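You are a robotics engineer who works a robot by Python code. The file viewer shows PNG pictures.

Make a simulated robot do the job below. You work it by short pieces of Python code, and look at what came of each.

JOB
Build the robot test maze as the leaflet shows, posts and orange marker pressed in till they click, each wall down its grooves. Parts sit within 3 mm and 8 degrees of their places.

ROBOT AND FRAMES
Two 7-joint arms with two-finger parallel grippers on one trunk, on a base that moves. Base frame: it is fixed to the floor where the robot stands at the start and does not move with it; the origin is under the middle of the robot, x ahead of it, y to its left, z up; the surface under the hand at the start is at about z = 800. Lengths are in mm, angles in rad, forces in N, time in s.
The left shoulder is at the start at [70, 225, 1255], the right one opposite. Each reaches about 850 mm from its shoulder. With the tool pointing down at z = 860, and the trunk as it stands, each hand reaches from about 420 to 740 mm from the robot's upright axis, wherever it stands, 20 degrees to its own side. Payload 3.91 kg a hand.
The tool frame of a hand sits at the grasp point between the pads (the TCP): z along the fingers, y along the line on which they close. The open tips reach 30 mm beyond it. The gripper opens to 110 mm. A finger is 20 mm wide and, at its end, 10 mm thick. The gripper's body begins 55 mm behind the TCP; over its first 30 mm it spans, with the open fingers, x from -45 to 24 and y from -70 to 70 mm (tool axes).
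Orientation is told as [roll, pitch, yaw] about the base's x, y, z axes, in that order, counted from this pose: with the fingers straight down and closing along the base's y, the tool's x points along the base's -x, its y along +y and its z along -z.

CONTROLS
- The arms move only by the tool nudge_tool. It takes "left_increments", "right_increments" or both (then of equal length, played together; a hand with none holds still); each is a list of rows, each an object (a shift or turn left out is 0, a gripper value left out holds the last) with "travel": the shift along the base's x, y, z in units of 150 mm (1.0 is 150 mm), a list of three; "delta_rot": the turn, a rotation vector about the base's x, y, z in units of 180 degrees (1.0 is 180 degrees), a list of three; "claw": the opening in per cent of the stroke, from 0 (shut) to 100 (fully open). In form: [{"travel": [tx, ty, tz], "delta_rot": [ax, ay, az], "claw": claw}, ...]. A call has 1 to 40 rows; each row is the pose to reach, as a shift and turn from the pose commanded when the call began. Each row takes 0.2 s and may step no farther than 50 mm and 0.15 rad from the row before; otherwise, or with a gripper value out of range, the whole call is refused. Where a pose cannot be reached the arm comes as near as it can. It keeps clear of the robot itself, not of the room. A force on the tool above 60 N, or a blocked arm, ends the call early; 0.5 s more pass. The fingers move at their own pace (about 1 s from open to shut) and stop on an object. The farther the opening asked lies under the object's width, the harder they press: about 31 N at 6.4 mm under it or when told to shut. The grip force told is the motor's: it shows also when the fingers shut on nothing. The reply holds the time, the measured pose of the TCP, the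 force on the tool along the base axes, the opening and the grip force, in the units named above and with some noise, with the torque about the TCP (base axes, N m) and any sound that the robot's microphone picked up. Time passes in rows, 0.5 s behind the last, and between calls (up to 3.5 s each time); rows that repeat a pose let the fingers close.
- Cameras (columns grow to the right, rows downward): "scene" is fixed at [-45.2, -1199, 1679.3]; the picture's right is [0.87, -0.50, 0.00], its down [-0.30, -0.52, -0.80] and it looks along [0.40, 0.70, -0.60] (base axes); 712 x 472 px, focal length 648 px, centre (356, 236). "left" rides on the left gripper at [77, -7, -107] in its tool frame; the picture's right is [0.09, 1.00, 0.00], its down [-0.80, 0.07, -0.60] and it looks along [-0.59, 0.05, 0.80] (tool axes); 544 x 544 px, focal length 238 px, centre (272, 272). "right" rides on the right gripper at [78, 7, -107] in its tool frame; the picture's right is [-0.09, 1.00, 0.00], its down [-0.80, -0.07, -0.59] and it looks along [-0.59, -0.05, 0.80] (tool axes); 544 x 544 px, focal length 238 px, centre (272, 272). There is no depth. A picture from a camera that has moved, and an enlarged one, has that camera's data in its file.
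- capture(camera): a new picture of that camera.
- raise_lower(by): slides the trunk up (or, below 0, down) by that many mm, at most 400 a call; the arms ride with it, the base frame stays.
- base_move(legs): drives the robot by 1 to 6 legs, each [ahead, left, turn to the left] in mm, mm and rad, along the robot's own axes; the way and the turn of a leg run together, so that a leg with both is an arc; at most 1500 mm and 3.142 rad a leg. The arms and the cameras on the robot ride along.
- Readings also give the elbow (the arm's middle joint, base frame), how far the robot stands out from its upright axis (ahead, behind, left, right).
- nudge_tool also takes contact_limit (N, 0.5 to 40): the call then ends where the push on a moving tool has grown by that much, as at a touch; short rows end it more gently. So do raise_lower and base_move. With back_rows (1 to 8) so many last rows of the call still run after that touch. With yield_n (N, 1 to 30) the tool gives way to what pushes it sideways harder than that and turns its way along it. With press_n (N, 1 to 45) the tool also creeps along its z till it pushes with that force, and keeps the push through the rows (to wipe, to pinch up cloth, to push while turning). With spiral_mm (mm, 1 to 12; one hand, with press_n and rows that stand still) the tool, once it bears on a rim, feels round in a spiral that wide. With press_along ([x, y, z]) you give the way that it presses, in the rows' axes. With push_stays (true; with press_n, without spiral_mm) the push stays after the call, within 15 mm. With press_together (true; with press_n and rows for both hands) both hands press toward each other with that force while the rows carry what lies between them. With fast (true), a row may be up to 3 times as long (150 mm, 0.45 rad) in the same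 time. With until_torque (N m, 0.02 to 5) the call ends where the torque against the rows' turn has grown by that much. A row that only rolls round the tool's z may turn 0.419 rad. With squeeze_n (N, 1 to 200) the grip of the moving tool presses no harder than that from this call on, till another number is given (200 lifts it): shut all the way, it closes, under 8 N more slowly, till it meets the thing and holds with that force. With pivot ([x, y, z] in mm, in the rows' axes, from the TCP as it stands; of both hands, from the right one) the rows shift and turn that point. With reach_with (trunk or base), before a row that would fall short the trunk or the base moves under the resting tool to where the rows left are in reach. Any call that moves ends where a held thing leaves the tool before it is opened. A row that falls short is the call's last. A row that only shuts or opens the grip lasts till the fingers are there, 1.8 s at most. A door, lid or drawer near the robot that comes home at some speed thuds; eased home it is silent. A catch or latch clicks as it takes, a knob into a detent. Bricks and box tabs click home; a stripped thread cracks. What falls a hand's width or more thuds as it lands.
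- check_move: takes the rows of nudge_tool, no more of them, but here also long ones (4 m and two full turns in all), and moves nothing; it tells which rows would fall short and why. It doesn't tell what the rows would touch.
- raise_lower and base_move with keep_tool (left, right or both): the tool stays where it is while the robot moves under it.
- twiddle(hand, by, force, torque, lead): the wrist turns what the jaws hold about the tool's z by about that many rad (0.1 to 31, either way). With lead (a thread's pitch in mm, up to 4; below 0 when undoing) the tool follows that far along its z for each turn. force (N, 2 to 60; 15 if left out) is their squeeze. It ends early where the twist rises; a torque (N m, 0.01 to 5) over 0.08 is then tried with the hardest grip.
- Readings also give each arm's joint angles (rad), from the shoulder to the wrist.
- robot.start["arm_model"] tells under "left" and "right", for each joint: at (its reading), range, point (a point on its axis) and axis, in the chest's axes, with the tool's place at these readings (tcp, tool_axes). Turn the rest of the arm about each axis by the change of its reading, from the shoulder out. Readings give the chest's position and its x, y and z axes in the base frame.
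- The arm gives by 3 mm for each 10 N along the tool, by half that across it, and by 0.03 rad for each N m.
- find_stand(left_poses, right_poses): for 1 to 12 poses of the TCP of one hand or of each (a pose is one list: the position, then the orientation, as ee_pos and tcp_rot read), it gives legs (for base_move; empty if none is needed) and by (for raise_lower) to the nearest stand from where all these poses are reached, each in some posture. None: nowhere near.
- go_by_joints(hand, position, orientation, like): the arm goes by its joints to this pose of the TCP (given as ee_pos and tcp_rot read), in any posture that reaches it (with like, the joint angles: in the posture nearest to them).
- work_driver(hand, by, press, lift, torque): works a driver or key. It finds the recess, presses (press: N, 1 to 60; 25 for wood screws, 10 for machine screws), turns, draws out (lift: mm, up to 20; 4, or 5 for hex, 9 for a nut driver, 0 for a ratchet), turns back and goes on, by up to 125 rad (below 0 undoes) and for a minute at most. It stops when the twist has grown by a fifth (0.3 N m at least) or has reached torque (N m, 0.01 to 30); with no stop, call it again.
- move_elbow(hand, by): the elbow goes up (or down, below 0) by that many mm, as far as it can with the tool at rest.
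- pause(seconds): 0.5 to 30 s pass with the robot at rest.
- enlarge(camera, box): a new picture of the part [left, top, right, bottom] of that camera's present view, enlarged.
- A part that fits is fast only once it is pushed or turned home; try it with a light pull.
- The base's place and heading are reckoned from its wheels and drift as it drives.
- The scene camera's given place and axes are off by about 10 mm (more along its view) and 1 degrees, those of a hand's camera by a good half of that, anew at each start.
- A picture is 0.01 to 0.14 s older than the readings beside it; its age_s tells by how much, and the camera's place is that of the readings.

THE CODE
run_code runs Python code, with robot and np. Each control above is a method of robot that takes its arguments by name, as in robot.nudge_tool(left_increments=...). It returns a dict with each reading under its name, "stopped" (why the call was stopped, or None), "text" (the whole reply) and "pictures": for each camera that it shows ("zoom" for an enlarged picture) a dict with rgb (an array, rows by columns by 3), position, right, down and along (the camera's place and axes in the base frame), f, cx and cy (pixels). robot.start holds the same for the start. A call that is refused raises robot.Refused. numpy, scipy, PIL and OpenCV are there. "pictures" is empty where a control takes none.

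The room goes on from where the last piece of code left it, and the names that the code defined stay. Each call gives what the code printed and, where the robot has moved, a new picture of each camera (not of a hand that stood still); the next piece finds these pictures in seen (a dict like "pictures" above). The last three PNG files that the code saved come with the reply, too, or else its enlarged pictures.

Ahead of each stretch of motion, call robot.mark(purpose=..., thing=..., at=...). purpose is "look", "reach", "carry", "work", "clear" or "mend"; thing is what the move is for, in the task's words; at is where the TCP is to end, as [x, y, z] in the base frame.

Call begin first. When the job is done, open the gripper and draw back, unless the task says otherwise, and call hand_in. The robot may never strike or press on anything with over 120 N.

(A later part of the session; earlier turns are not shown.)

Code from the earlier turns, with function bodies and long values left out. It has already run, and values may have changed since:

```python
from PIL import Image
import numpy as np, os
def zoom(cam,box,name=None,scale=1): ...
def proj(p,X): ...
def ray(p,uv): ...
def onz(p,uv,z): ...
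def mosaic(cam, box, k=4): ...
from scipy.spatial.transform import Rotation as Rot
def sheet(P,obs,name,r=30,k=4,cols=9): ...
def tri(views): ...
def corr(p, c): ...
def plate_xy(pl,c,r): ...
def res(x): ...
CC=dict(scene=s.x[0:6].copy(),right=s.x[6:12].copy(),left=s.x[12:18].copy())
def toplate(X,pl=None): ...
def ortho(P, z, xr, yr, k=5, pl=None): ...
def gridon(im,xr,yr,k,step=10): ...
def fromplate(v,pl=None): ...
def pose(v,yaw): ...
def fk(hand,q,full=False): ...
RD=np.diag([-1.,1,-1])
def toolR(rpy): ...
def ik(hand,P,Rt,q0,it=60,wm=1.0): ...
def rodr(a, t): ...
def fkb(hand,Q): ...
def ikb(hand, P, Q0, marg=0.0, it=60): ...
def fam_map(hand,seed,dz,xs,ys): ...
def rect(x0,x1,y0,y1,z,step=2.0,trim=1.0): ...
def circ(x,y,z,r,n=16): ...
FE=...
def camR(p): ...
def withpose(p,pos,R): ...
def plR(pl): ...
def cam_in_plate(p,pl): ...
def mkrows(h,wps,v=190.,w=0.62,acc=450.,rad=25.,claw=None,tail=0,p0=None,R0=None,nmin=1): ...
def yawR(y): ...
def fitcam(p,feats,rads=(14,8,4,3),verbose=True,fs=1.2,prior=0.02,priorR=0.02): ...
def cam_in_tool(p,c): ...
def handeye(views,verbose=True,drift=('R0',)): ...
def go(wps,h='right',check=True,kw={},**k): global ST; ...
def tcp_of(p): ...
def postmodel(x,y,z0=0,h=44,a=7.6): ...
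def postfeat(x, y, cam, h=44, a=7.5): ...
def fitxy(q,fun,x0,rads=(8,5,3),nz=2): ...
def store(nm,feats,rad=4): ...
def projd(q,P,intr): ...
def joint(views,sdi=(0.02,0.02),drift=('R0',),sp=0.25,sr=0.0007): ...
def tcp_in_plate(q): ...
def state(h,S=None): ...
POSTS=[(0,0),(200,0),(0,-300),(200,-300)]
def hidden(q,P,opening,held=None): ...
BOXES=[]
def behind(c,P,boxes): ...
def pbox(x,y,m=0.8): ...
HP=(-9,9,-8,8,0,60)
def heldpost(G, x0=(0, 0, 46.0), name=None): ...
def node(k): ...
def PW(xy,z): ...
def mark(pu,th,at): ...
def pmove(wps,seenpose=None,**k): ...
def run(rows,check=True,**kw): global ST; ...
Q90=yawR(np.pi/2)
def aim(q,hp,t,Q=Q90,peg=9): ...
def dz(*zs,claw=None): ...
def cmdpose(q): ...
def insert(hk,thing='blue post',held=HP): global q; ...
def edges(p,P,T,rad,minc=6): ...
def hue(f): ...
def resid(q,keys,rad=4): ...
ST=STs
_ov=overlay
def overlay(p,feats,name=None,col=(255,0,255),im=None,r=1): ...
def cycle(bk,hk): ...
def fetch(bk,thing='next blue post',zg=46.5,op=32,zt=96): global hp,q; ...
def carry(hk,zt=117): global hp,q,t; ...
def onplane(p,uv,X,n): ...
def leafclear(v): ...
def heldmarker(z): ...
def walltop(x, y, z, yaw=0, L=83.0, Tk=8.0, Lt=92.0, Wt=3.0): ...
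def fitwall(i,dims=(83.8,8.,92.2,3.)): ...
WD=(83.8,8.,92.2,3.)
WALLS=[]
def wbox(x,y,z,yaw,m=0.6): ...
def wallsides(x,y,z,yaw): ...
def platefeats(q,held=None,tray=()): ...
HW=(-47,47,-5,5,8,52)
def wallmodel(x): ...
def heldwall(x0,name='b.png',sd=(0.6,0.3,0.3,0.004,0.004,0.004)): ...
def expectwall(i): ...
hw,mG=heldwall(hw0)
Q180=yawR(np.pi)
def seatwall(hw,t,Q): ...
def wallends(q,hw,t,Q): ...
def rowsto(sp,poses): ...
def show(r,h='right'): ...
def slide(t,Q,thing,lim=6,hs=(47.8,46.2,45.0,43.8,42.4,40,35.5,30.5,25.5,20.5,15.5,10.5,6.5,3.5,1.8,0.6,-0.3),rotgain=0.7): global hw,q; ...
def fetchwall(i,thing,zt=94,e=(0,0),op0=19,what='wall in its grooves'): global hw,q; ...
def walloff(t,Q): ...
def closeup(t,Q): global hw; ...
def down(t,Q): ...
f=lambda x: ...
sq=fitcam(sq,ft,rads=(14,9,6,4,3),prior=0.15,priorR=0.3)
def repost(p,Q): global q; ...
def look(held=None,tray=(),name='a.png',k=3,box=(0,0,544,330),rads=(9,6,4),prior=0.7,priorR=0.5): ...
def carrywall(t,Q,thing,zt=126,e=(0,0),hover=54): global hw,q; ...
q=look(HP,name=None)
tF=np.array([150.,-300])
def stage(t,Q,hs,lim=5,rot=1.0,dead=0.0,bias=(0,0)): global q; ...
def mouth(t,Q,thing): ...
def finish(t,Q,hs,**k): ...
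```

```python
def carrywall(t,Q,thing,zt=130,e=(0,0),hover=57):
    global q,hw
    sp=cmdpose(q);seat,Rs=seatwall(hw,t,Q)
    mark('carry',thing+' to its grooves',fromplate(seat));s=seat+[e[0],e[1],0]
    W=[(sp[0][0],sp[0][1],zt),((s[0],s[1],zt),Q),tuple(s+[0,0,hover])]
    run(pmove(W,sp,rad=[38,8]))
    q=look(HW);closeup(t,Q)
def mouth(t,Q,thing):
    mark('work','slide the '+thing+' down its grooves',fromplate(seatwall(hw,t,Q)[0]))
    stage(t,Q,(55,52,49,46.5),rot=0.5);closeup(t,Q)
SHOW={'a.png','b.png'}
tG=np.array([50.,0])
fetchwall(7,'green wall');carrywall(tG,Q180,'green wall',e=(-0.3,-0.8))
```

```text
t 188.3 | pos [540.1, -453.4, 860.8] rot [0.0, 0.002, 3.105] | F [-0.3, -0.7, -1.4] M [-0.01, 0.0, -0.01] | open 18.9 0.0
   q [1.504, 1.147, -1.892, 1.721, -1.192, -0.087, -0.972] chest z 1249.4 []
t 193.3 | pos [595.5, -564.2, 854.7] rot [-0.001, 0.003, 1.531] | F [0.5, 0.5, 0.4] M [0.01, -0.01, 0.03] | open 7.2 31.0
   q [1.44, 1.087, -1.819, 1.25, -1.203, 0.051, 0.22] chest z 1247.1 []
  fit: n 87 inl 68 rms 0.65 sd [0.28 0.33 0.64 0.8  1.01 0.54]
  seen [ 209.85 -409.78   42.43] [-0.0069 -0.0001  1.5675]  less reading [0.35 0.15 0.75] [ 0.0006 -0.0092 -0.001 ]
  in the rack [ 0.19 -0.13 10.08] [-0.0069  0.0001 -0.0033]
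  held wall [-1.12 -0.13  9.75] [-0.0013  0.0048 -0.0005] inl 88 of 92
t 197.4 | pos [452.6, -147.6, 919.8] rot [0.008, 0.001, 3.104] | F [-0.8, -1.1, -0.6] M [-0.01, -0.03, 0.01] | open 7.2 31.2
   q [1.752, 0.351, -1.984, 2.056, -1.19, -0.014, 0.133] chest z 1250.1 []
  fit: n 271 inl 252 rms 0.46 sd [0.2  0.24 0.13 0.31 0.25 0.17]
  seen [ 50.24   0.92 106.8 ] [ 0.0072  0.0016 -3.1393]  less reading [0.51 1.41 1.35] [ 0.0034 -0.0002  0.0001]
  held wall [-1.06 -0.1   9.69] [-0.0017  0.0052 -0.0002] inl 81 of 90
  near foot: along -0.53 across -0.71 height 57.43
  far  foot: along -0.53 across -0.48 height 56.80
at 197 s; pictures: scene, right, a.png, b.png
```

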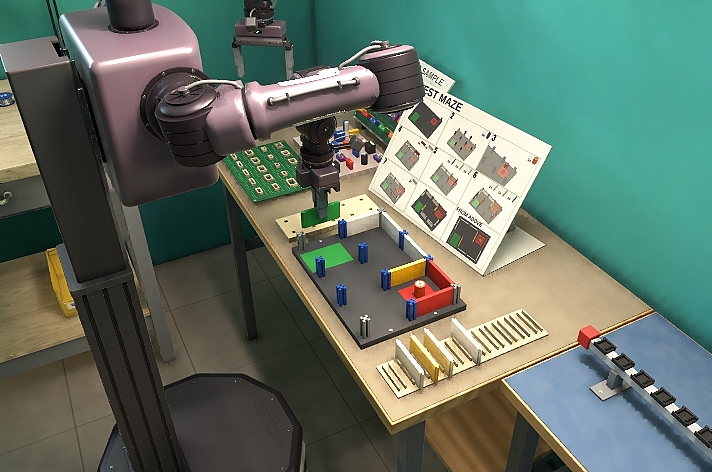

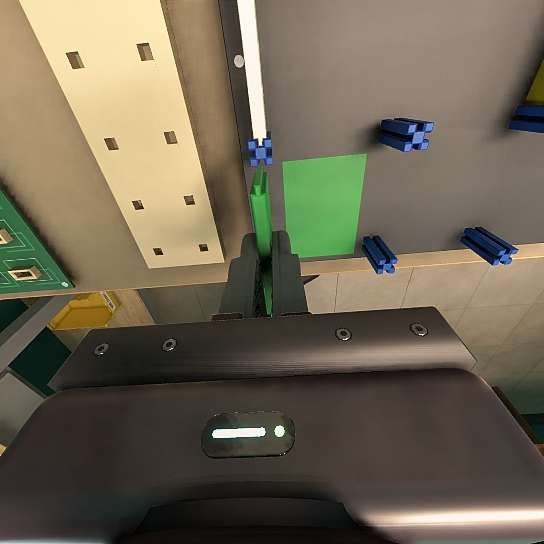

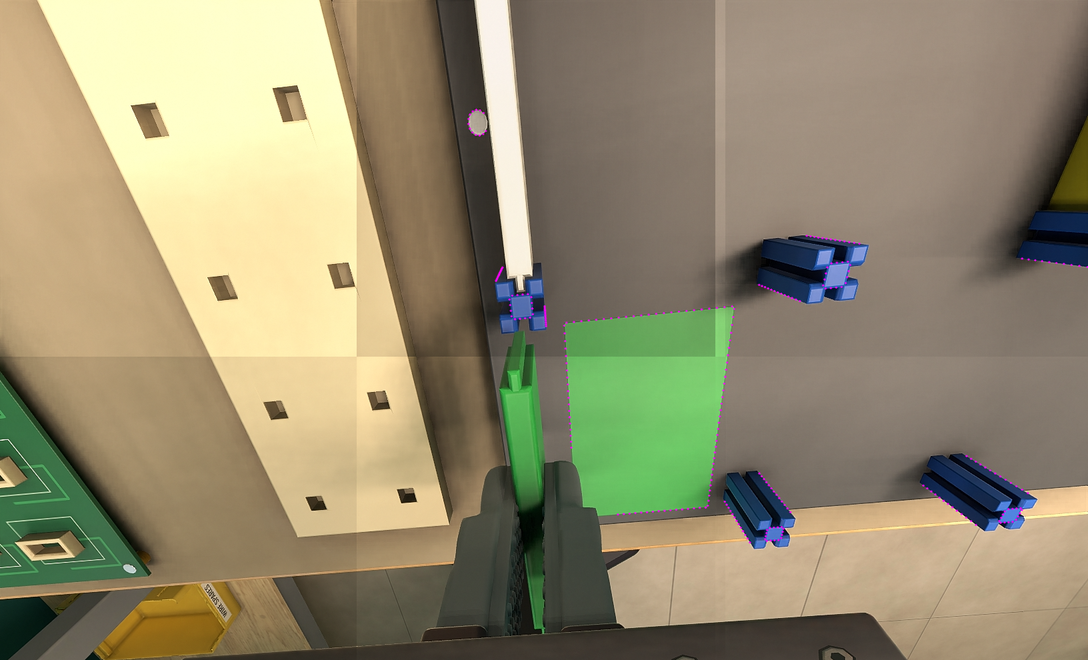

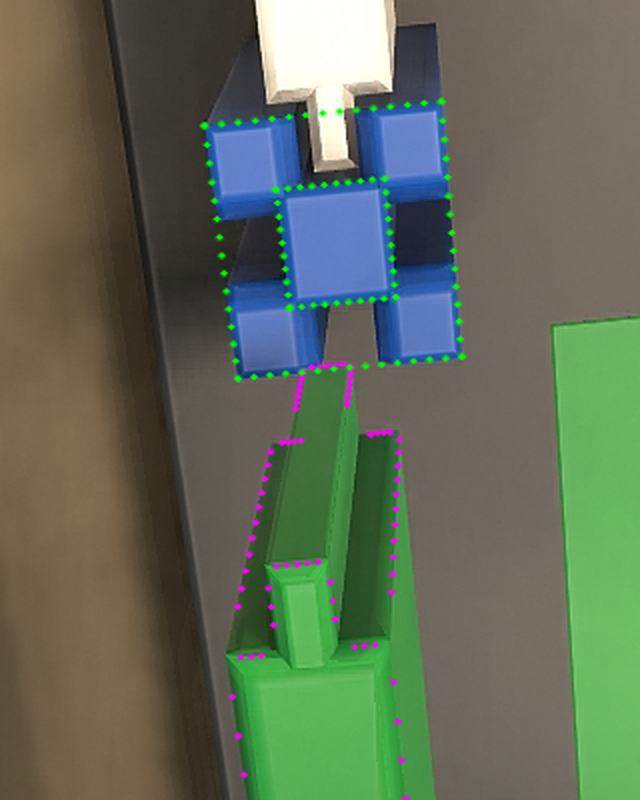

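```python
SHOW={'b.png'};mouth(tG,Q180,'green wall')
```

```text
correction [ 0.7  -0.81] [ 0.0044  0.0034 -0.0012]
t 199.1 | pos [453.0, -150.9, 907.4] rot [0.004, -0.001, 3.108] | F [-0.1, -0.5, 0.2] M [-0.02, 0.0, 0.0] | open 7.2 30.8
   q [1.728, 0.36, -2.005, 2.042, -1.169, -0.037, 0.108] chest z 1250.1 []
  fit: n 255 inl 237 rms 0.45 sd [0.18 0.22 0.12 0.31 0.24 0.16]
  seen [51.34 -0.87 95.2 ] [ 0.0019 -0.0038 -3.1389]  less reading [0.91 0.53 0.9 ] [ 0.002   0.0002 -0.0002]
  near foot: along 0.30 across 0.80 height 45.58
  far  foot: along 0.30 across 1.07 height 45.45
  held wall [-1.02 -0.09  9.62] [-0.0019  0.0086  0.0001] inl 73 of 90
  near foot: along 0.48 across 0.83 height 45.81
  far  foot: along 0.48 across 1.08 height 45.36
at 199 s; pictures: scene, right, b.png
```

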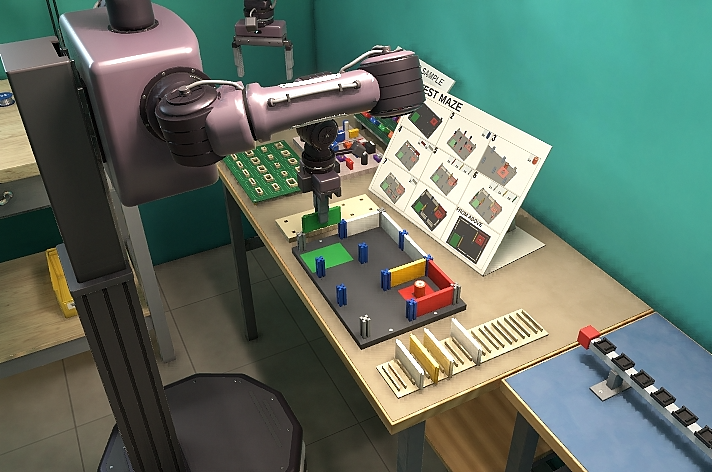

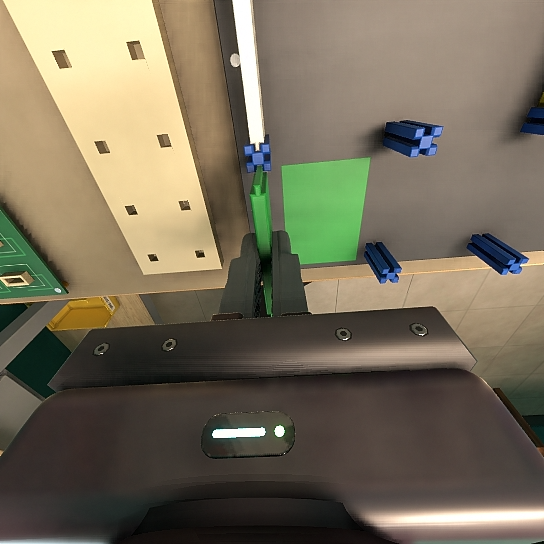

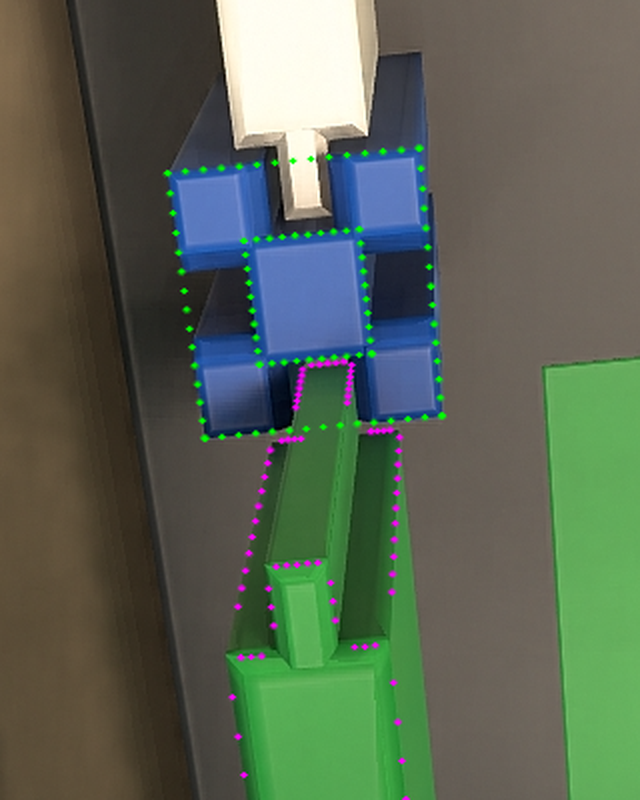

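```python
q=look(HW);closeup(tG,Q180);print(robot.capture(camera='right')['text'])
```

```text
fit: n 256 inl 237 rms 0.46 sd [0.18 0.22 0.12 0.31 0.24 0.16]
  seen [51.34 -0.86 95.18] [ 0.002  -0.0038 -3.1389]  less reading [0.91 0.54 0.89] [ 0.0019  0.0002 -0.0002]
  held wall [-0.94 -0.09  9.6 ] [-0.0033  0.0136  0.0007] inl 73 of 90
  near foot: along 0.76 across 0.90 height 46.04
  far  foot: along 0.77 across 1.10 height 45.13
taken
at 199 s; pictures: b.png
```

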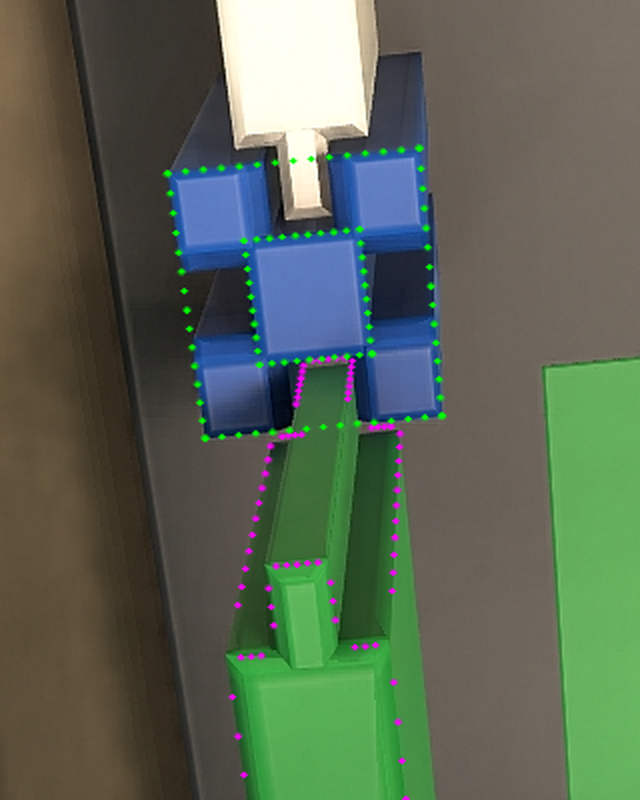

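```python
hw=np.array([-1.06,-0.1,9.69,-0.0017,0.0052,-0.0002])
def closeup(t,Q,fit=True):
    global hw
    if fit: hw,m=heldwall(hw,name=None,sd=(0.4,0.2,0.2,0.003,0.003,0.003));wallends(q,hw,t,Q)
    else: m=cam_in_tool(mosaic('right',[215,105,315,210],5),CC['right'])
    mp=withpose(m,q['position'],camR(q));A=Q.as_matrix()@RD;c=np.r_[t,0]+A@[50,0,0]
    im=_ov(m,[wallmodel(hw)]);im=_ov(mp,[rect(c[0]-3.5,c[0]+3.5,c[1]-3.5,c[1]+3.5,44,0.7,0),rect(c[0]-7.5,c[0]+7.5,c[1]-7.5,c[1]+7.5,44,1,0)],col=(0,255,0),im=im)
    Image.fromarray(im[120:520,60:380]).resize((480,600),Image.LANCZOS).save('b.png')
stage(tG,Q180,(45.5,44.8,43.8,42.8),rot=0);closeup(tG,Q180,False)
```

```text
correction [-0.3   0.93] [ 0.  0. -0.]
t 200.1 | pos [452.7, -150.8, 905.8] rot [0.004, -0.003, 3.108] | F [-0.5, -0.6, -0.5] M [0.01, 0.01, 0.01] | open 7.2 31.2
   q [1.723, 0.356, -2.007, 2.037, -1.168, -0.04, 0.106] chest z 1250.1 []
  fit: n 253 inl 237 rms 0.43 sd [0.17 0.22 0.12 0.3  0.23 0.16]
  seen [51.15 -0.61 93.32] [ 0.0025 -0.0043 -3.139 ]  less reading [0.28 0.29 1.12] [ 0.0023 -0.0008  0.0007]
  near foot: along 0.09 across 0.57 height 43.67
  far  foot: along 0.09 across 0.84 height 43.59
at 200 s; pictures: scene, b.png
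```

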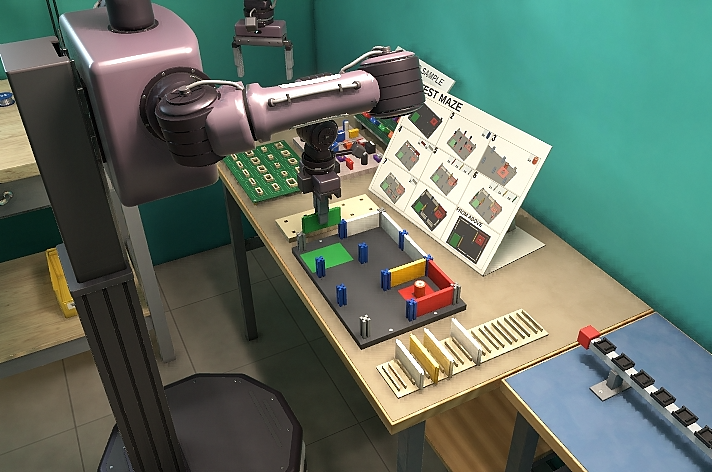

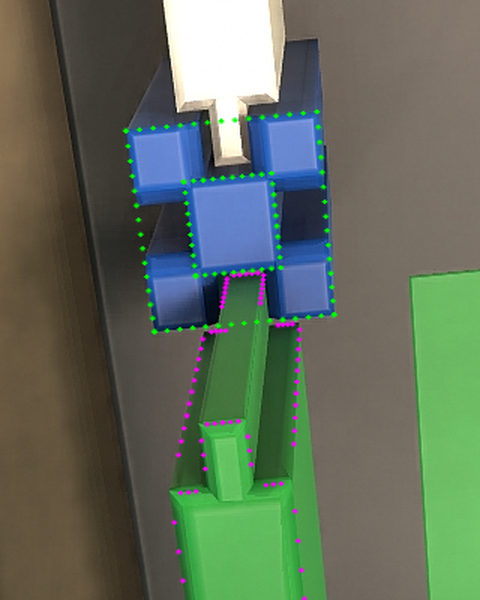

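```python
stage(tG,Q180,(42.6,41.5,40.2,38.8),rot=0,dead=9,lim=3);closeup(tG,Q180,False)
```

```text
correction [0. 0.] [ 0.  0. -0.]
t 201.2 | pos [452.0, -149.3, 902.2] rot [0.004, -0.003, 3.108] | F [-0.8, 0.5, 0.4] M [-0.01, -0.01, -0.03] | open 7.2 31.1
   q [1.714, 0.351, -2.014, 2.03, -1.161, -0.049, 0.103] chest z 1250.1 []
  fit: n 253 inl 238 rms 0.43 sd [0.16 0.21 0.12 0.29 0.22 0.16]
  seen [51.04 -0.2  88.6 ] [ 0.0025 -0.0043 -3.1389]  less reading [0.48 1.63 1.28] [0.0008 0.0015 0.001 ]
  near foot: along -0.03 across 0.16 height 38.96
  far  foot: along -0.03 across 0.43 height 38.88
at 201 s; pictures: scene, right, b.png
```

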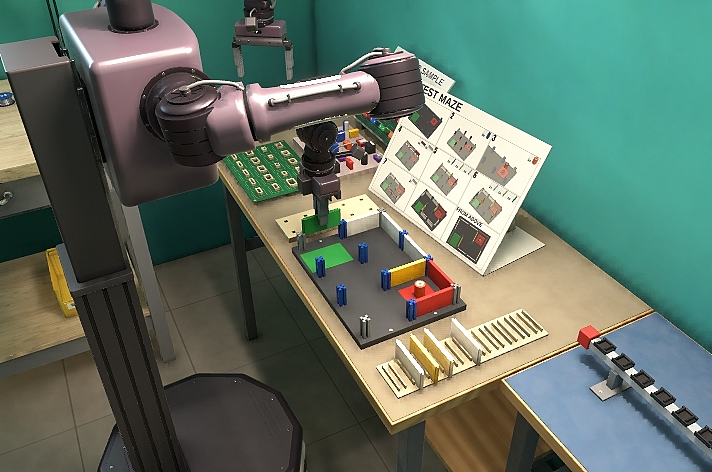

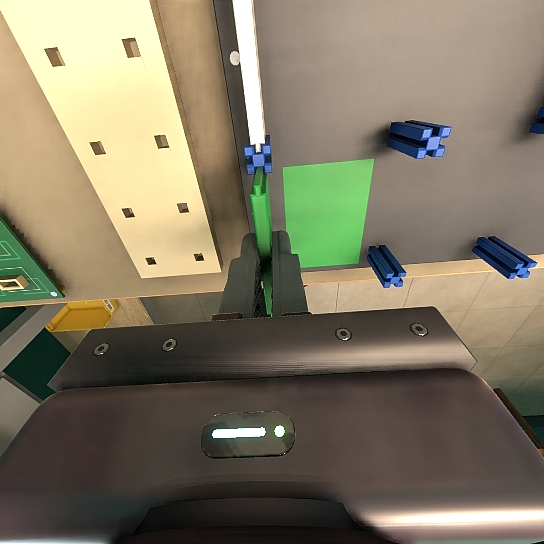

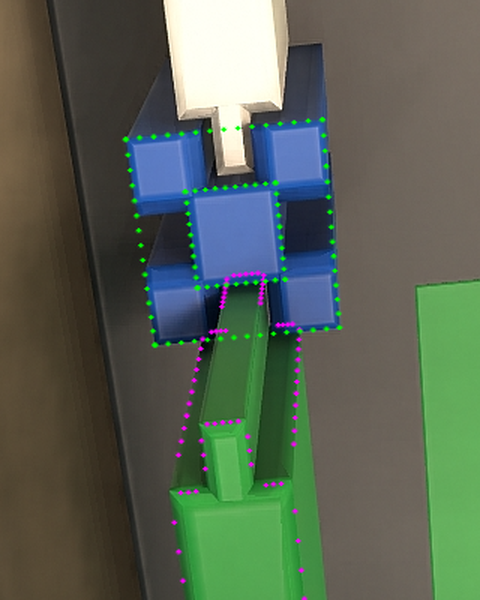

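```python
finish(tG,Q180,(36,32,27,22,17,12,7.5,4.2,2.2,0.9,0.2),rot=0,dead=9,bias=(0,0.1))
```

```text
correction [0.  0.1] [ 0.  0. -0.]
t 203.5 | pos [452.8, -150.1, 863.1] rot [0.002, 0.0, 3.107] | F [1.0, 0.5, 2.2] M [0.03, -0.09, 0.01] | open 7.2 31.2
   q [1.634, 0.33, -2.068, 1.965, -1.105, -0.126, 0.059] chest z 1250.1 ['heard: pop']
  fit: n 173 inl 166 rms 0.41 sd [0.23 0.15 0.1  0.24 0.36 0.26]
  seen [51.68 -0.48 50.71] [-0.0022 -0.0028 -3.1397]  less reading [1.27 1.38 0.61] [0.0038 0.0032 0.0015]
  near foot: along 0.69 across 0.25 height 1.13
  far  foot: along 0.69 across 0.44 height 0.91
Traceback (most recent call last):
  File "code80", line 1, in <module>
    finish(tG,Q180,(36,32,27,22,17,12,7.5,4.2,2.2,0.9,0.2),rot=0,dead=9,bias=(0,0.1))
    ~~~~~~^^^^^^^^^^^^^^^^^^^^^^^^^^^^^^^^^^^^^^^^^^^^^^^^^^^^^^^^^^^^^^^^^^^^^^^^^^^
  File "code74", line 7, in finish
    assert 'heard' not in ST['text'],'sound'
           ^^^^^^^^^^^^^^^^^^^^^^^^^
AssertionError: sound
at 204 s; pictures: scene, right, b.png
```

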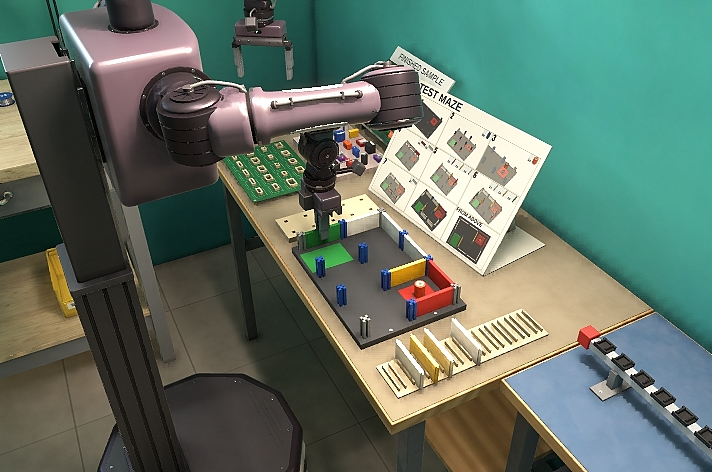

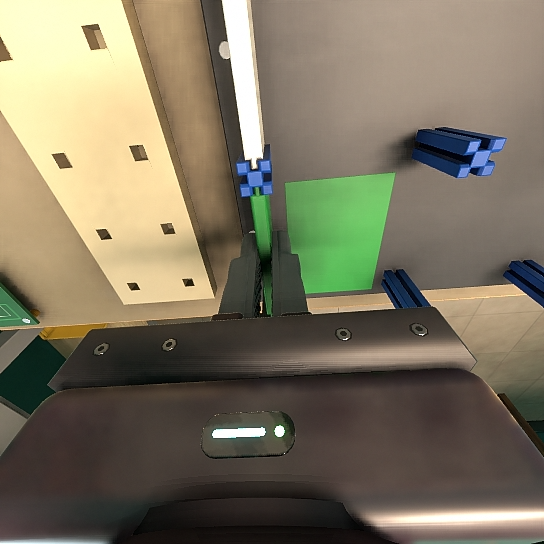

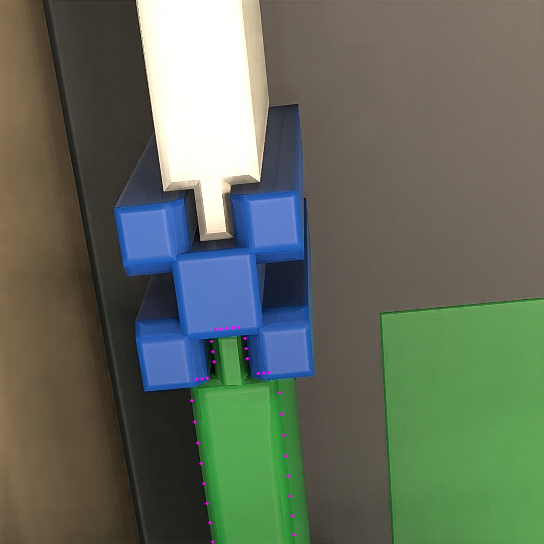

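```python
SHOW={'a.png'}
repost((100.,0.),Q180)
```

```text
t 204.3 | pos [452.8, -148.8, 861.6] rot [0.004, 0.0, 3.107] | F [-0.5, 0.4, -0.2] M [0.01, 0.01, -0.01] | open 29.7 0.0
   q [1.63, 0.325, -2.07, 1.962, -1.105, -0.127, 0.059] chest z 1250.1 []
t 205.6 | pos [501.3, -152.1, 860.4] rot [0.004, 0.0, 3.107] | F [0.0, -0.4, 0.1] M [-0.02, 0.02, 0.0] | open 29.7 0.0
   q [1.635, 0.311, -2.084, 1.801, -1.079, -0.051, -0.072] chest z 1251.8 []
  fit: n 128 inl 125 rms 0.42 sd [0.18 0.27 0.08 0.43 0.3  0.28]
  seen [100.06  -0.15  46.53] [ 0.0021 -0.0023 -3.1397]  less reading [ 0.07  0.26 -0.47] [ 0.0003 -0.0001  0.0003]
at 206 s; pictures: scene, right, a.png
```

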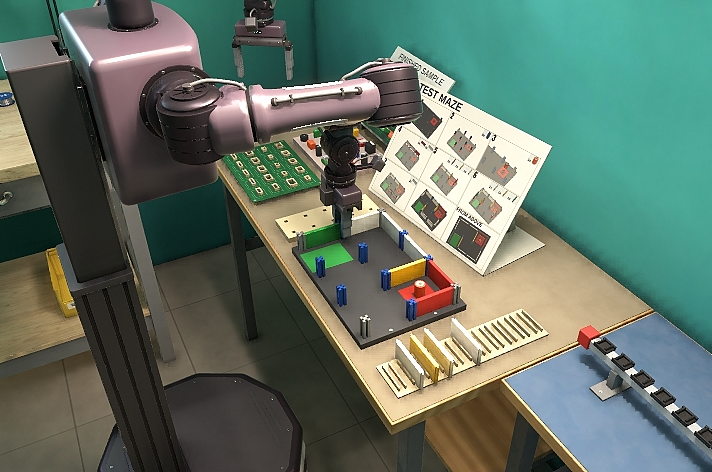

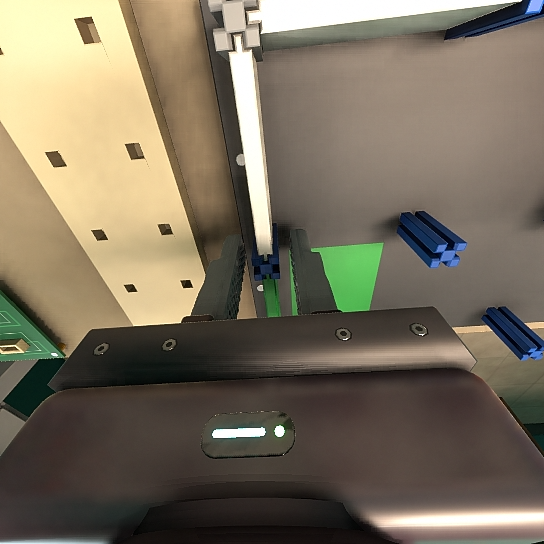

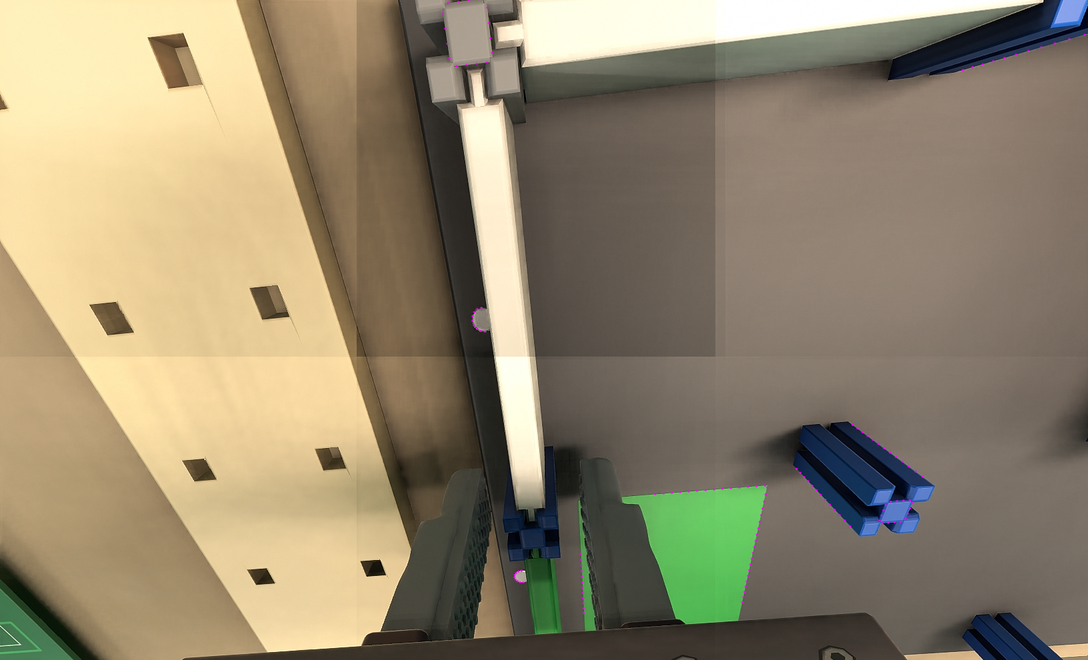

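```python
run([{'travel':[0,0,0],'claw':0}]+dz(-1.2,-2.4,-3.2),check=False)
POSTS.remove((100.,0.));q=look(HP);POSTS.append((100.,0.))
```

```text
t 206.9 | pos [501.0, -151.4, 857.7] rot [0.0, 0.001, 3.106] | F [0.5, -2.4, 8.0] M [0.06, 0.04, 0.04] | open 14.3 31.0
   q [1.634, 0.311, -2.084, 1.799, -1.075, -0.052, -0.073] chest z 1251.9 ['heard: snap']
  fit: n 111 inl 108 rms 0.39 sd [0.18 0.26 0.09 0.44 0.31 0.29]
  seen [99.85 -0.   45.94] [-0.0012 -0.0023 -3.14  ]  less reading [0.6  1.18 0.89] [0.0026 0.0019 0.0009]
at 207 s; pictures: scene, right, a.png
```

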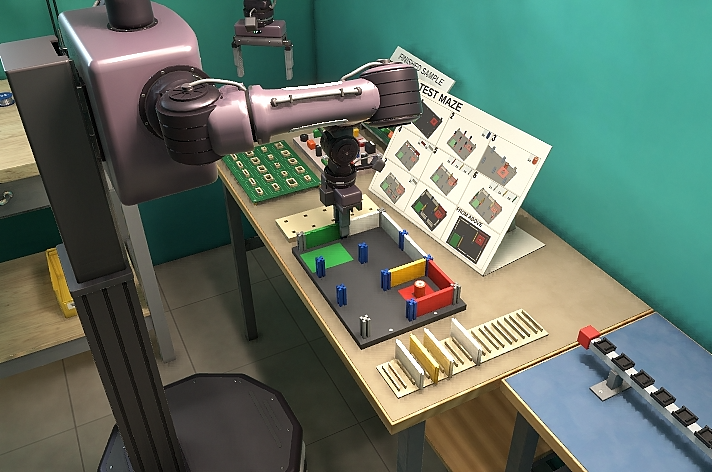

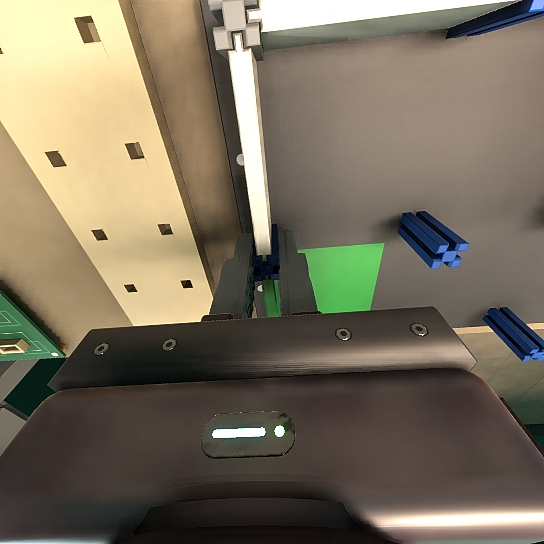

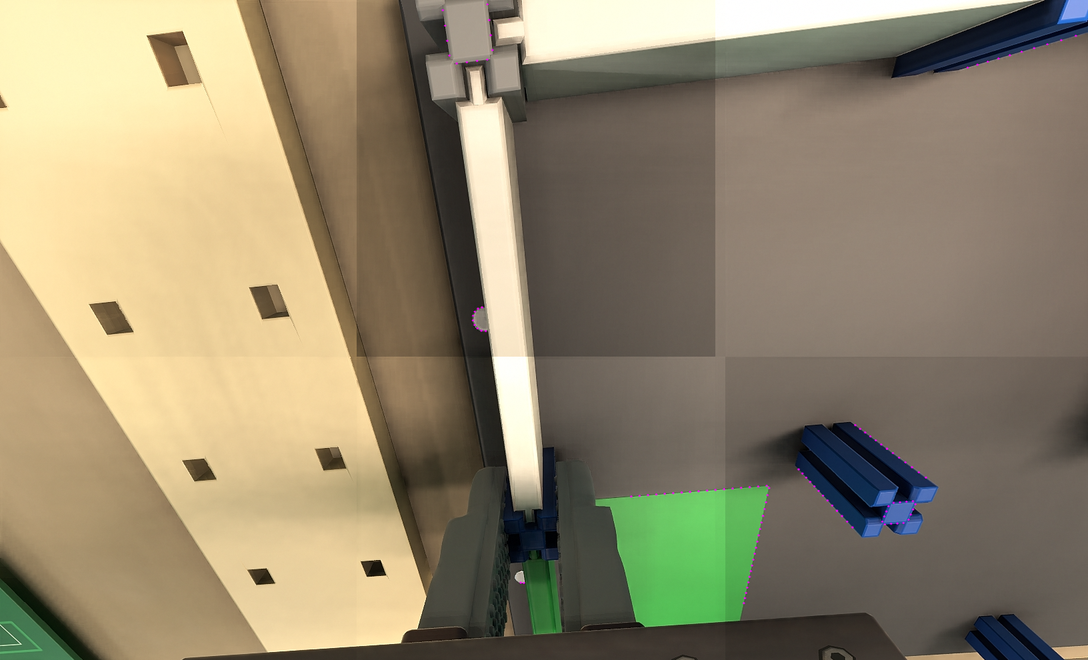

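```python
def carrywall(t,Q,thing,zt=130,e=(0,0),hover=57):
    global q,hw
    sp=cmdpose(q);seat,Rs=seatwall(hw,t,Q)
    mark('carry',thing+' to its grooves',fromplate(seat));s=seat+[e[0],e[1],0]
    W=[(sp[0][0],sp[0][1],zt),((s[0],s[1],zt),Q),tuple(s+[0,0,hover])]
    run(pmove(W,sp,rad=[38,8]))
    q=look(HW);closeup(t,Q)
SHOW={'a.png','b.png'}
tH=np.array([50.,-100])
fetchwall(2,'yellow wall',op0=30,what='pressed-in post');carrywall(tH,Q180,'yellow wall',e=(0,-0.6))
```

```text
t 208.6 | pos [501.2, -151.5, 857.6] rot [0.001, -0.001, 3.106] | F [0.0, 0.1, 0.2] M [0.01, 0.01, 0.01] | open 30.8 0.1
   q [1.634, 0.312, -2.082, 1.801, -1.077, -0.052, -0.073] chest z 1252.2 []
t 213.4 | pos [446.0, -562.4, 854.1] rot [0.008, 0.003, 1.533] | F [1.6, -0.5, 0.3] M [-0.01, -0.09, 0.01] | open 7.1 31.3
   q [1.689, 1.543, -2.152, 1.817, -1.124, -0.108, 0.29] chest z 1254.5 []
  fit: n 90 inl 85 rms 0.70 sd [0.22 0.29 0.13 0.67 0.46 0.28]
  seen [  59.64 -412.5    41.9 ] [ 0.0096 -0.0005  1.5704]  less reading [-0.14  0.33  1.84] [0.0036 0.0032 0.001 ]
  in the rack [-2.53 -0.5   9.54] [ 0.0096  0.0005 -0.0004]
  held wall [-2.7  -0.14  9.54] [-0.0043  0.0011  0.0001] inl 84 of 90
t 217.3 | pos [450.3, -248.1, 919.8] rot [-0.002, 0.006, 3.098] | F [1.2, 1.1, -0.9] M [-0.01, 0.03, -0.02] | open 7.1 31.1
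   q [1.751, 0.737, -2.026, 2.208, -1.22, -0.094, -0.101] chest z 1249.4 []
  fit: n 357 inl 340 rms 0.40 sd [0.11 0.12 0.06 0.17 0.12 0.07]
  seen [ 53.31 -98.39 106.34] [-0.0016  0.0016  3.136 ]  less reading [ 0.69  1.82 -0.04] [-0.0005  0.0019  0.0012]
  held wall [-2.66 -0.08  9.52] [-0.0041 -0.0014 -0.0002] inl 81 of 89
  near foot: along 0.68 across -1.37 height 56.82
  far  foot: along 0.68 across -1.87 height 56.81
at 217 s; pictures: scene, right, a.png, b.png
```

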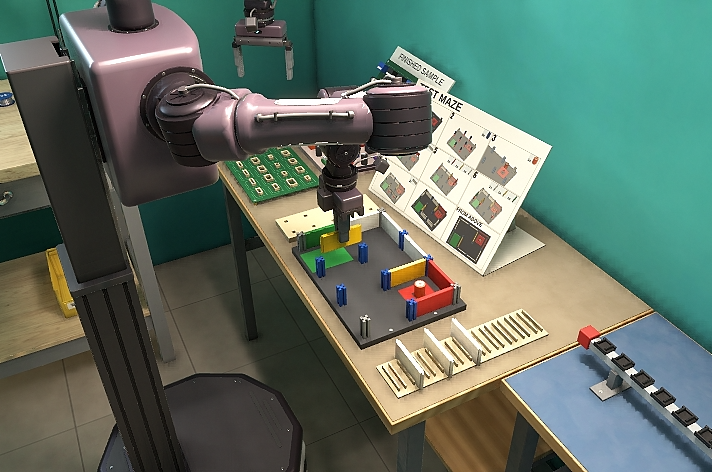

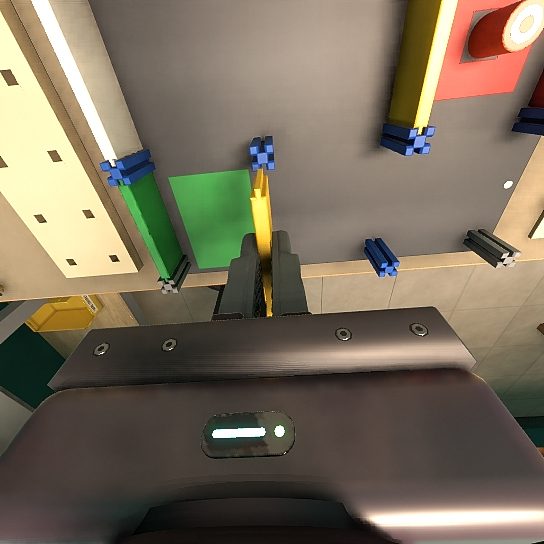

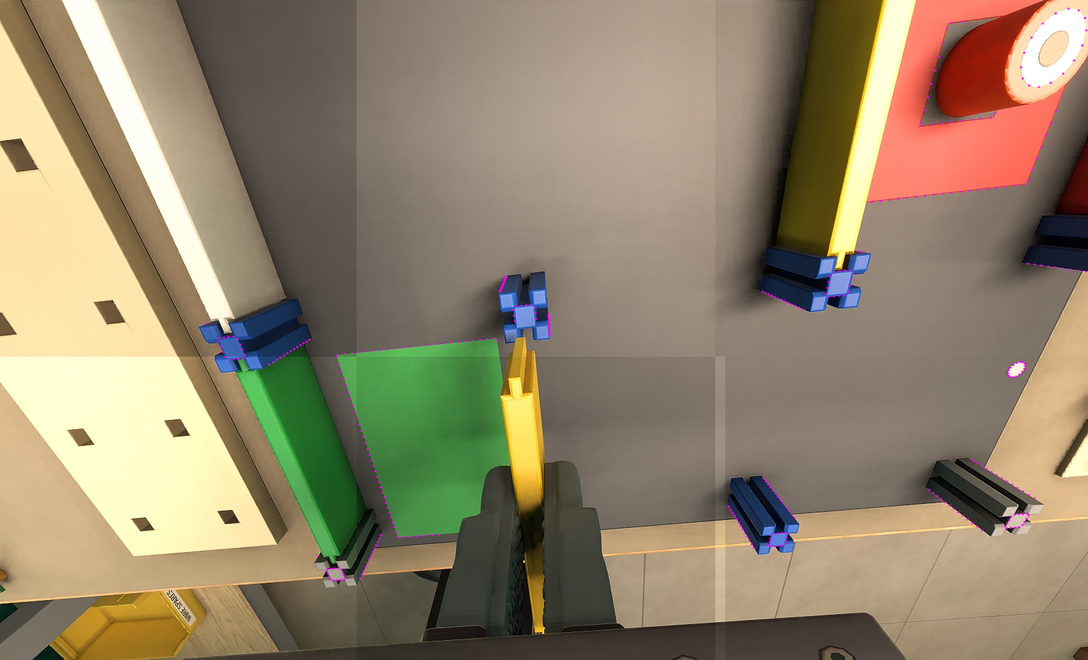

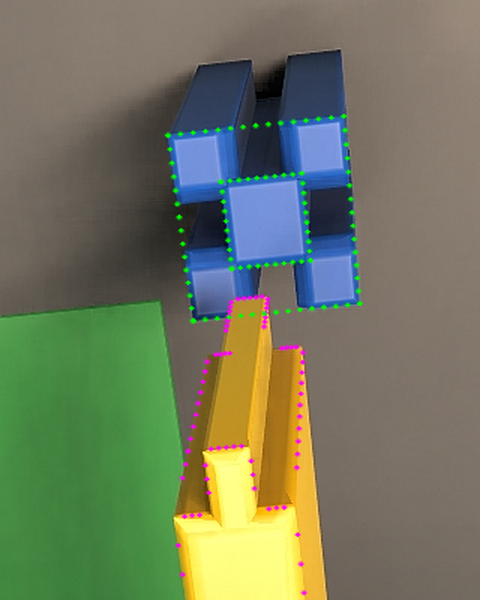

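```python
SHOW={'b.png'}
q=look(HW);wallends(q,hw,tH,Q180)
def mouth(t,Q,thing):
    mark('work','slide the '+thing+' down its grooves',fromplate(seatwall(hw,t,Q)[0]))
    stage(t,Q,(55,52,49,46.7),rot=0.5);closeup(t,Q,False)
mouth(tH,Q180,'yellow wall')
```

```text
fit: n 357 inl 340 rms 0.39 sd [0.11 0.12 0.06 0.17 0.12 0.07]
  seen [ 53.32 -98.4  106.34] [-0.0016  0.0016  3.136 ]  less reading [ 0.7   1.82 -0.03] [-0.0005  0.0019  0.0011]
  near foot: along 0.68 across -1.37 height 56.83
  far  foot: along 0.68 across -1.87 height 56.81
  correction [-0.68 -1.67] [0.0012 0.     0.0027]
t 218.6 | pos [450.1, -249.8, 910.1] rot [-0.002, 0.005, 3.105] | F [0.2, 0.1, -0.5] M [0.02, -0.01, -0.04] | open 7.1 31.2
   q [1.73, 0.738, -2.04, 2.196, -1.203, -0.119, -0.126] chest z 1249.4 []
  fit: n 351 inl 331 rms 0.40 sd [0.1  0.11 0.06 0.17 0.11 0.06]
  seen [  52.86 -100.23   97.2 ] [-0.0027  0.0024 -3.1389]  less reading [1.75 0.43 0.36] [0.0007 0.0016 0.0008]
  near foot: along 0.26 across 0.06 height 47.72
  far  foot: along 0.26 across 0.32 height 47.63
at 219 s; pictures: scene, right, b.png
```

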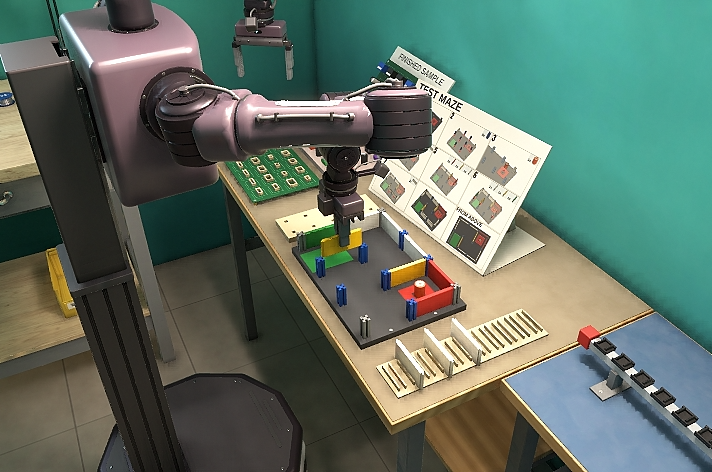

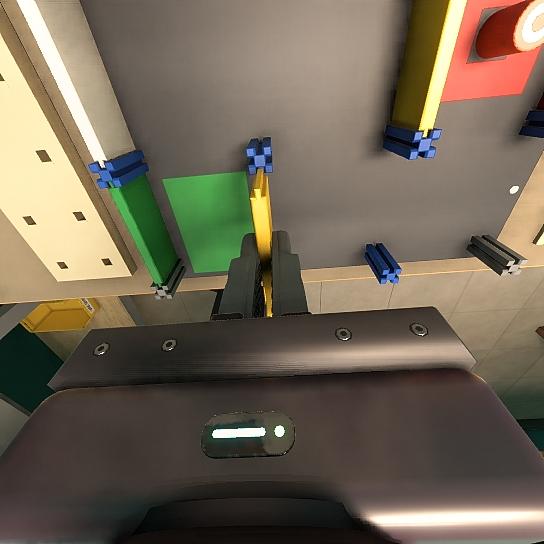

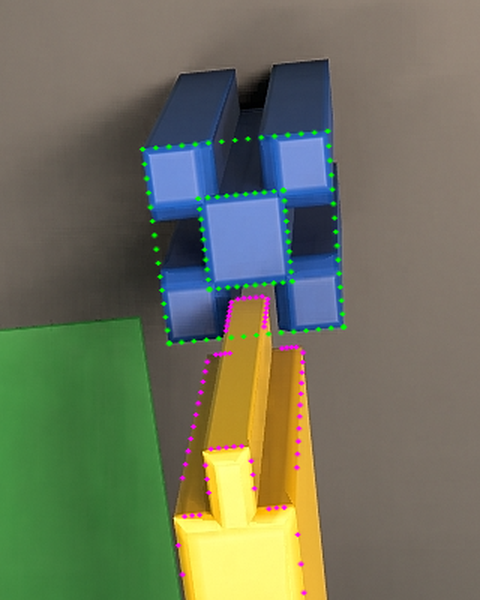

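```python
def stage(t,Q,hs,lim=5,rot=1.0,dead=0.0,bias=(0,0),**kw):
    global q
    sp=tcp_in_plate(q);seat,Rs=seatwall(hw,t,Q)
    rv=(Rs*sp[1].inv()).as_rotvec();rv=rv*(np.abs(rv)>0.002)*rot
    Rs=Rot.from_rotvec(rv)*sp[1]
    seat=np.r_[t,0]-Rs.as_matrix()@RD@(hw[:3]+Rot.from_rotvec(hw[3:6]).apply([0,0,40.]))
    d=seat[:2]-sp[0][:2];seat[:2]=sp[0][:2]+d*(np.abs(d)>dead)+bias
    print('  correction',(seat[:2]-sp[0][:2]).round(2),rv.round(4))
    run(rowsto(sp,[(seat+[0,0,h],Rs) for h in hs]),contact_limit=lim,**kw)
    q=look(HW);wallends(q,hw,t,Q)
    return tcp_in_plate(q)[0][2]-seat[2]
stage(tH,Q180,(46.5,45.3,44.1,42.8,41,38.5,35),rot=0,dead=9,bias=(-0.1,0.25),squeeze_n=2);closeup(tH,Q180,False)
```

```text
correction [-0.1   0.25] [ 0.  0. -0.]
t 220.7 | pos [451.2, -250.1, 897.1] rot [-0.01, 0.007, 3.105] | F [-0.4, 0.2, 0.1] M [-0.01, 0.03, -0.01] | open 7.8 2.1
   q [1.698, 0.737, -2.056, 2.176, -1.176, -0.152, -0.147] chest z 1249.4 ['heard: pop']
  fit: n 322 inl 302 rms 0.32 sd [0.09 0.11 0.05 0.17 0.11 0.06]
  seen [  52.26 -100.41   83.83] [-0.0084  0.0039 -3.1396]  less reading [0.71 1.2  0.8 ] [0.0001 0.0008 0.0007]
  near foot: along -0.26 across -0.02 height 34.41
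  far  foot: along -0.26 across 0.18 height 34.18
at 221 s; pictures: scene, right, b.png
```

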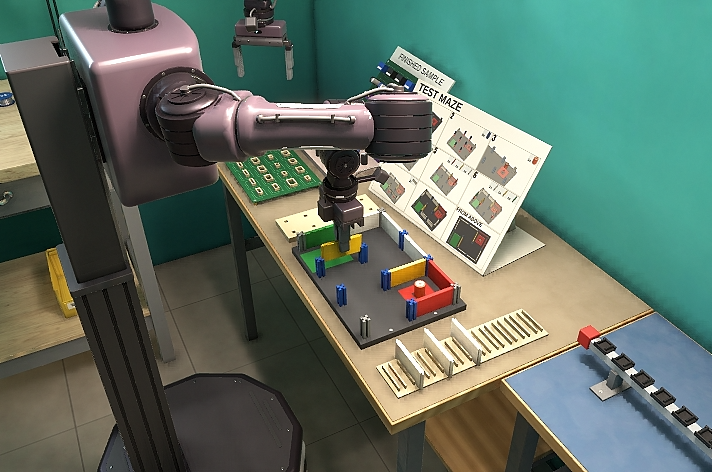

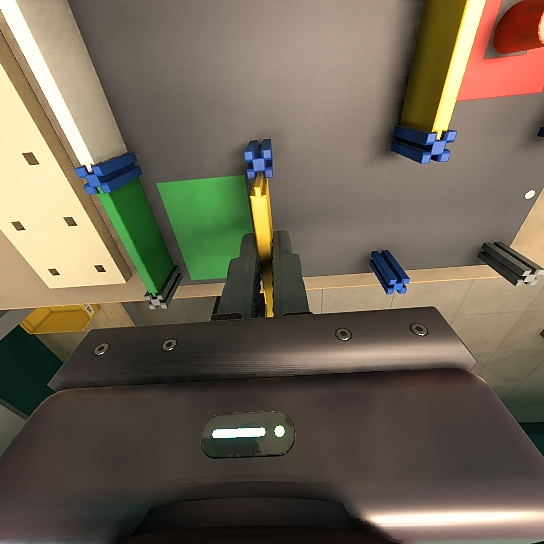

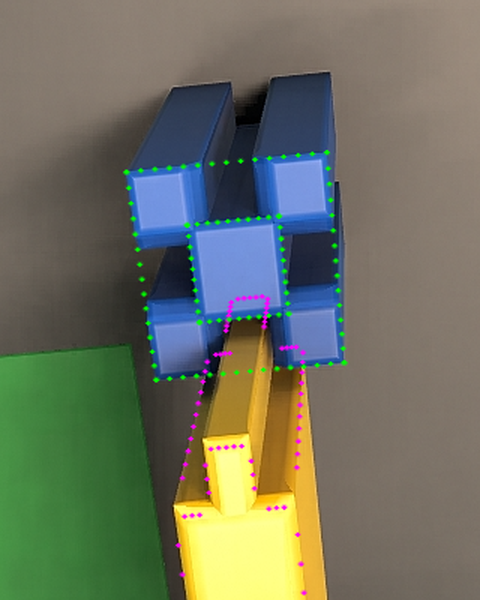

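```python
def scenefit(box=(290,200,480,345),k=5,skip=()):
    Sn=mosaic('scene',list(box),k)
    s0=withpose(Sn,sq['position'],camR(sq));c=s0['position']
    objs=[(pbox(*p),postfeat(*p,s0),p) for p in POSTS]+[(wbox(x,y,41.5,yw),None,None) for x,y,yw in WALLS]
    bx=[o[0] for o in objs];ft=[]
    for k_ in ('green','red','s00','s30','s31'):
        P,T=FE[k_];h=behind(c,P,bx+BOXES);ft.append((P[~h],T[~h]))
    for i,(b,f,p) in enumerate(objs):
        if f is not None and p not in skip:
            h=behind(c,f[0],bx[:i]+bx[i+1:]);ft.append((f[0][~h],f[1][~h]))
    return fitcam(s0,ft,rads=(4,3),prior=1.5,priorR=1.0)
s2=scenefit(skip=((0.,-100.),(100.,-100.)))
for p in POSTS[4:]:
    print(tuple(map(int,p)),fitxy(s2,lambda x:rect(x[0]-3.5,x[0]+3.5,x[1]-3.5,x[1]+3.5,44,1,0.8),p,rads=(4,3)))
G=zoom('right',[225,125,295,195]);g=withpose(G,q['position'],camR(q))
print('hand cam, post (100,-100)',fitxy(g,lambda x:rect(x[0]-3.5,x[0]+3.5,x[1]-3.5,x[1]+3.5,44,0.8,0.8),(100,-100)))
Z=zoom('scene',[305,225,380,285]);zz=withpose(Z,s2['position'],camR(s2))
pp,RR=tcp_in_plate(q);Rt=RR.as_matrix()@RD
Wm=walltop(0,0,0,np.pi/2,*WD);Rw=Rot.from_rotvec(hw[3:6]).as_matrix()
Pw=(Rt@(Rw@Wm[0].T+hw[:3,None])).T+pp
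Image.fromarray(_ov(zz,[(Pw,None),postmodel(0,-100,a=7.5),postmodel(100,-100,a=7.5)],col=(255,0,255))).resize((1424,944),Image.LANCZOS).save('a.png')
```

```text
fit: n 432 inl 417 rms 0.36 sd [0.45 0.49 0.33 0.11 0.1  0.1 ]
(200, -200) (array([ 200.03614722, -199.99098268]), 26, 28)
(100, -300) (array([ 100.05569986, -299.93747132]), 28, 28)
(0, -200) (array([  -0.00388814, -200.02708152]), 28, 28)
(200, -100) (array([200.02139443, -99.87395381]), 23, 28)
(100, -100) (array([ 100.10191869, -100.12819676]), 28, 28)
(0, -100) (array([ -0.6504898 , -99.92812009]), 27, 28)
(100, -200) (array([ 100.11307213, -199.98957349]), 29, 28)
(100, 0) (array([101.67844744,   0.18298323]), 11, 28)
hand cam, post (100,-100) (array([100.01748137, -99.98232745]), 31, 32)
at 221 s; pictures: a.png
```

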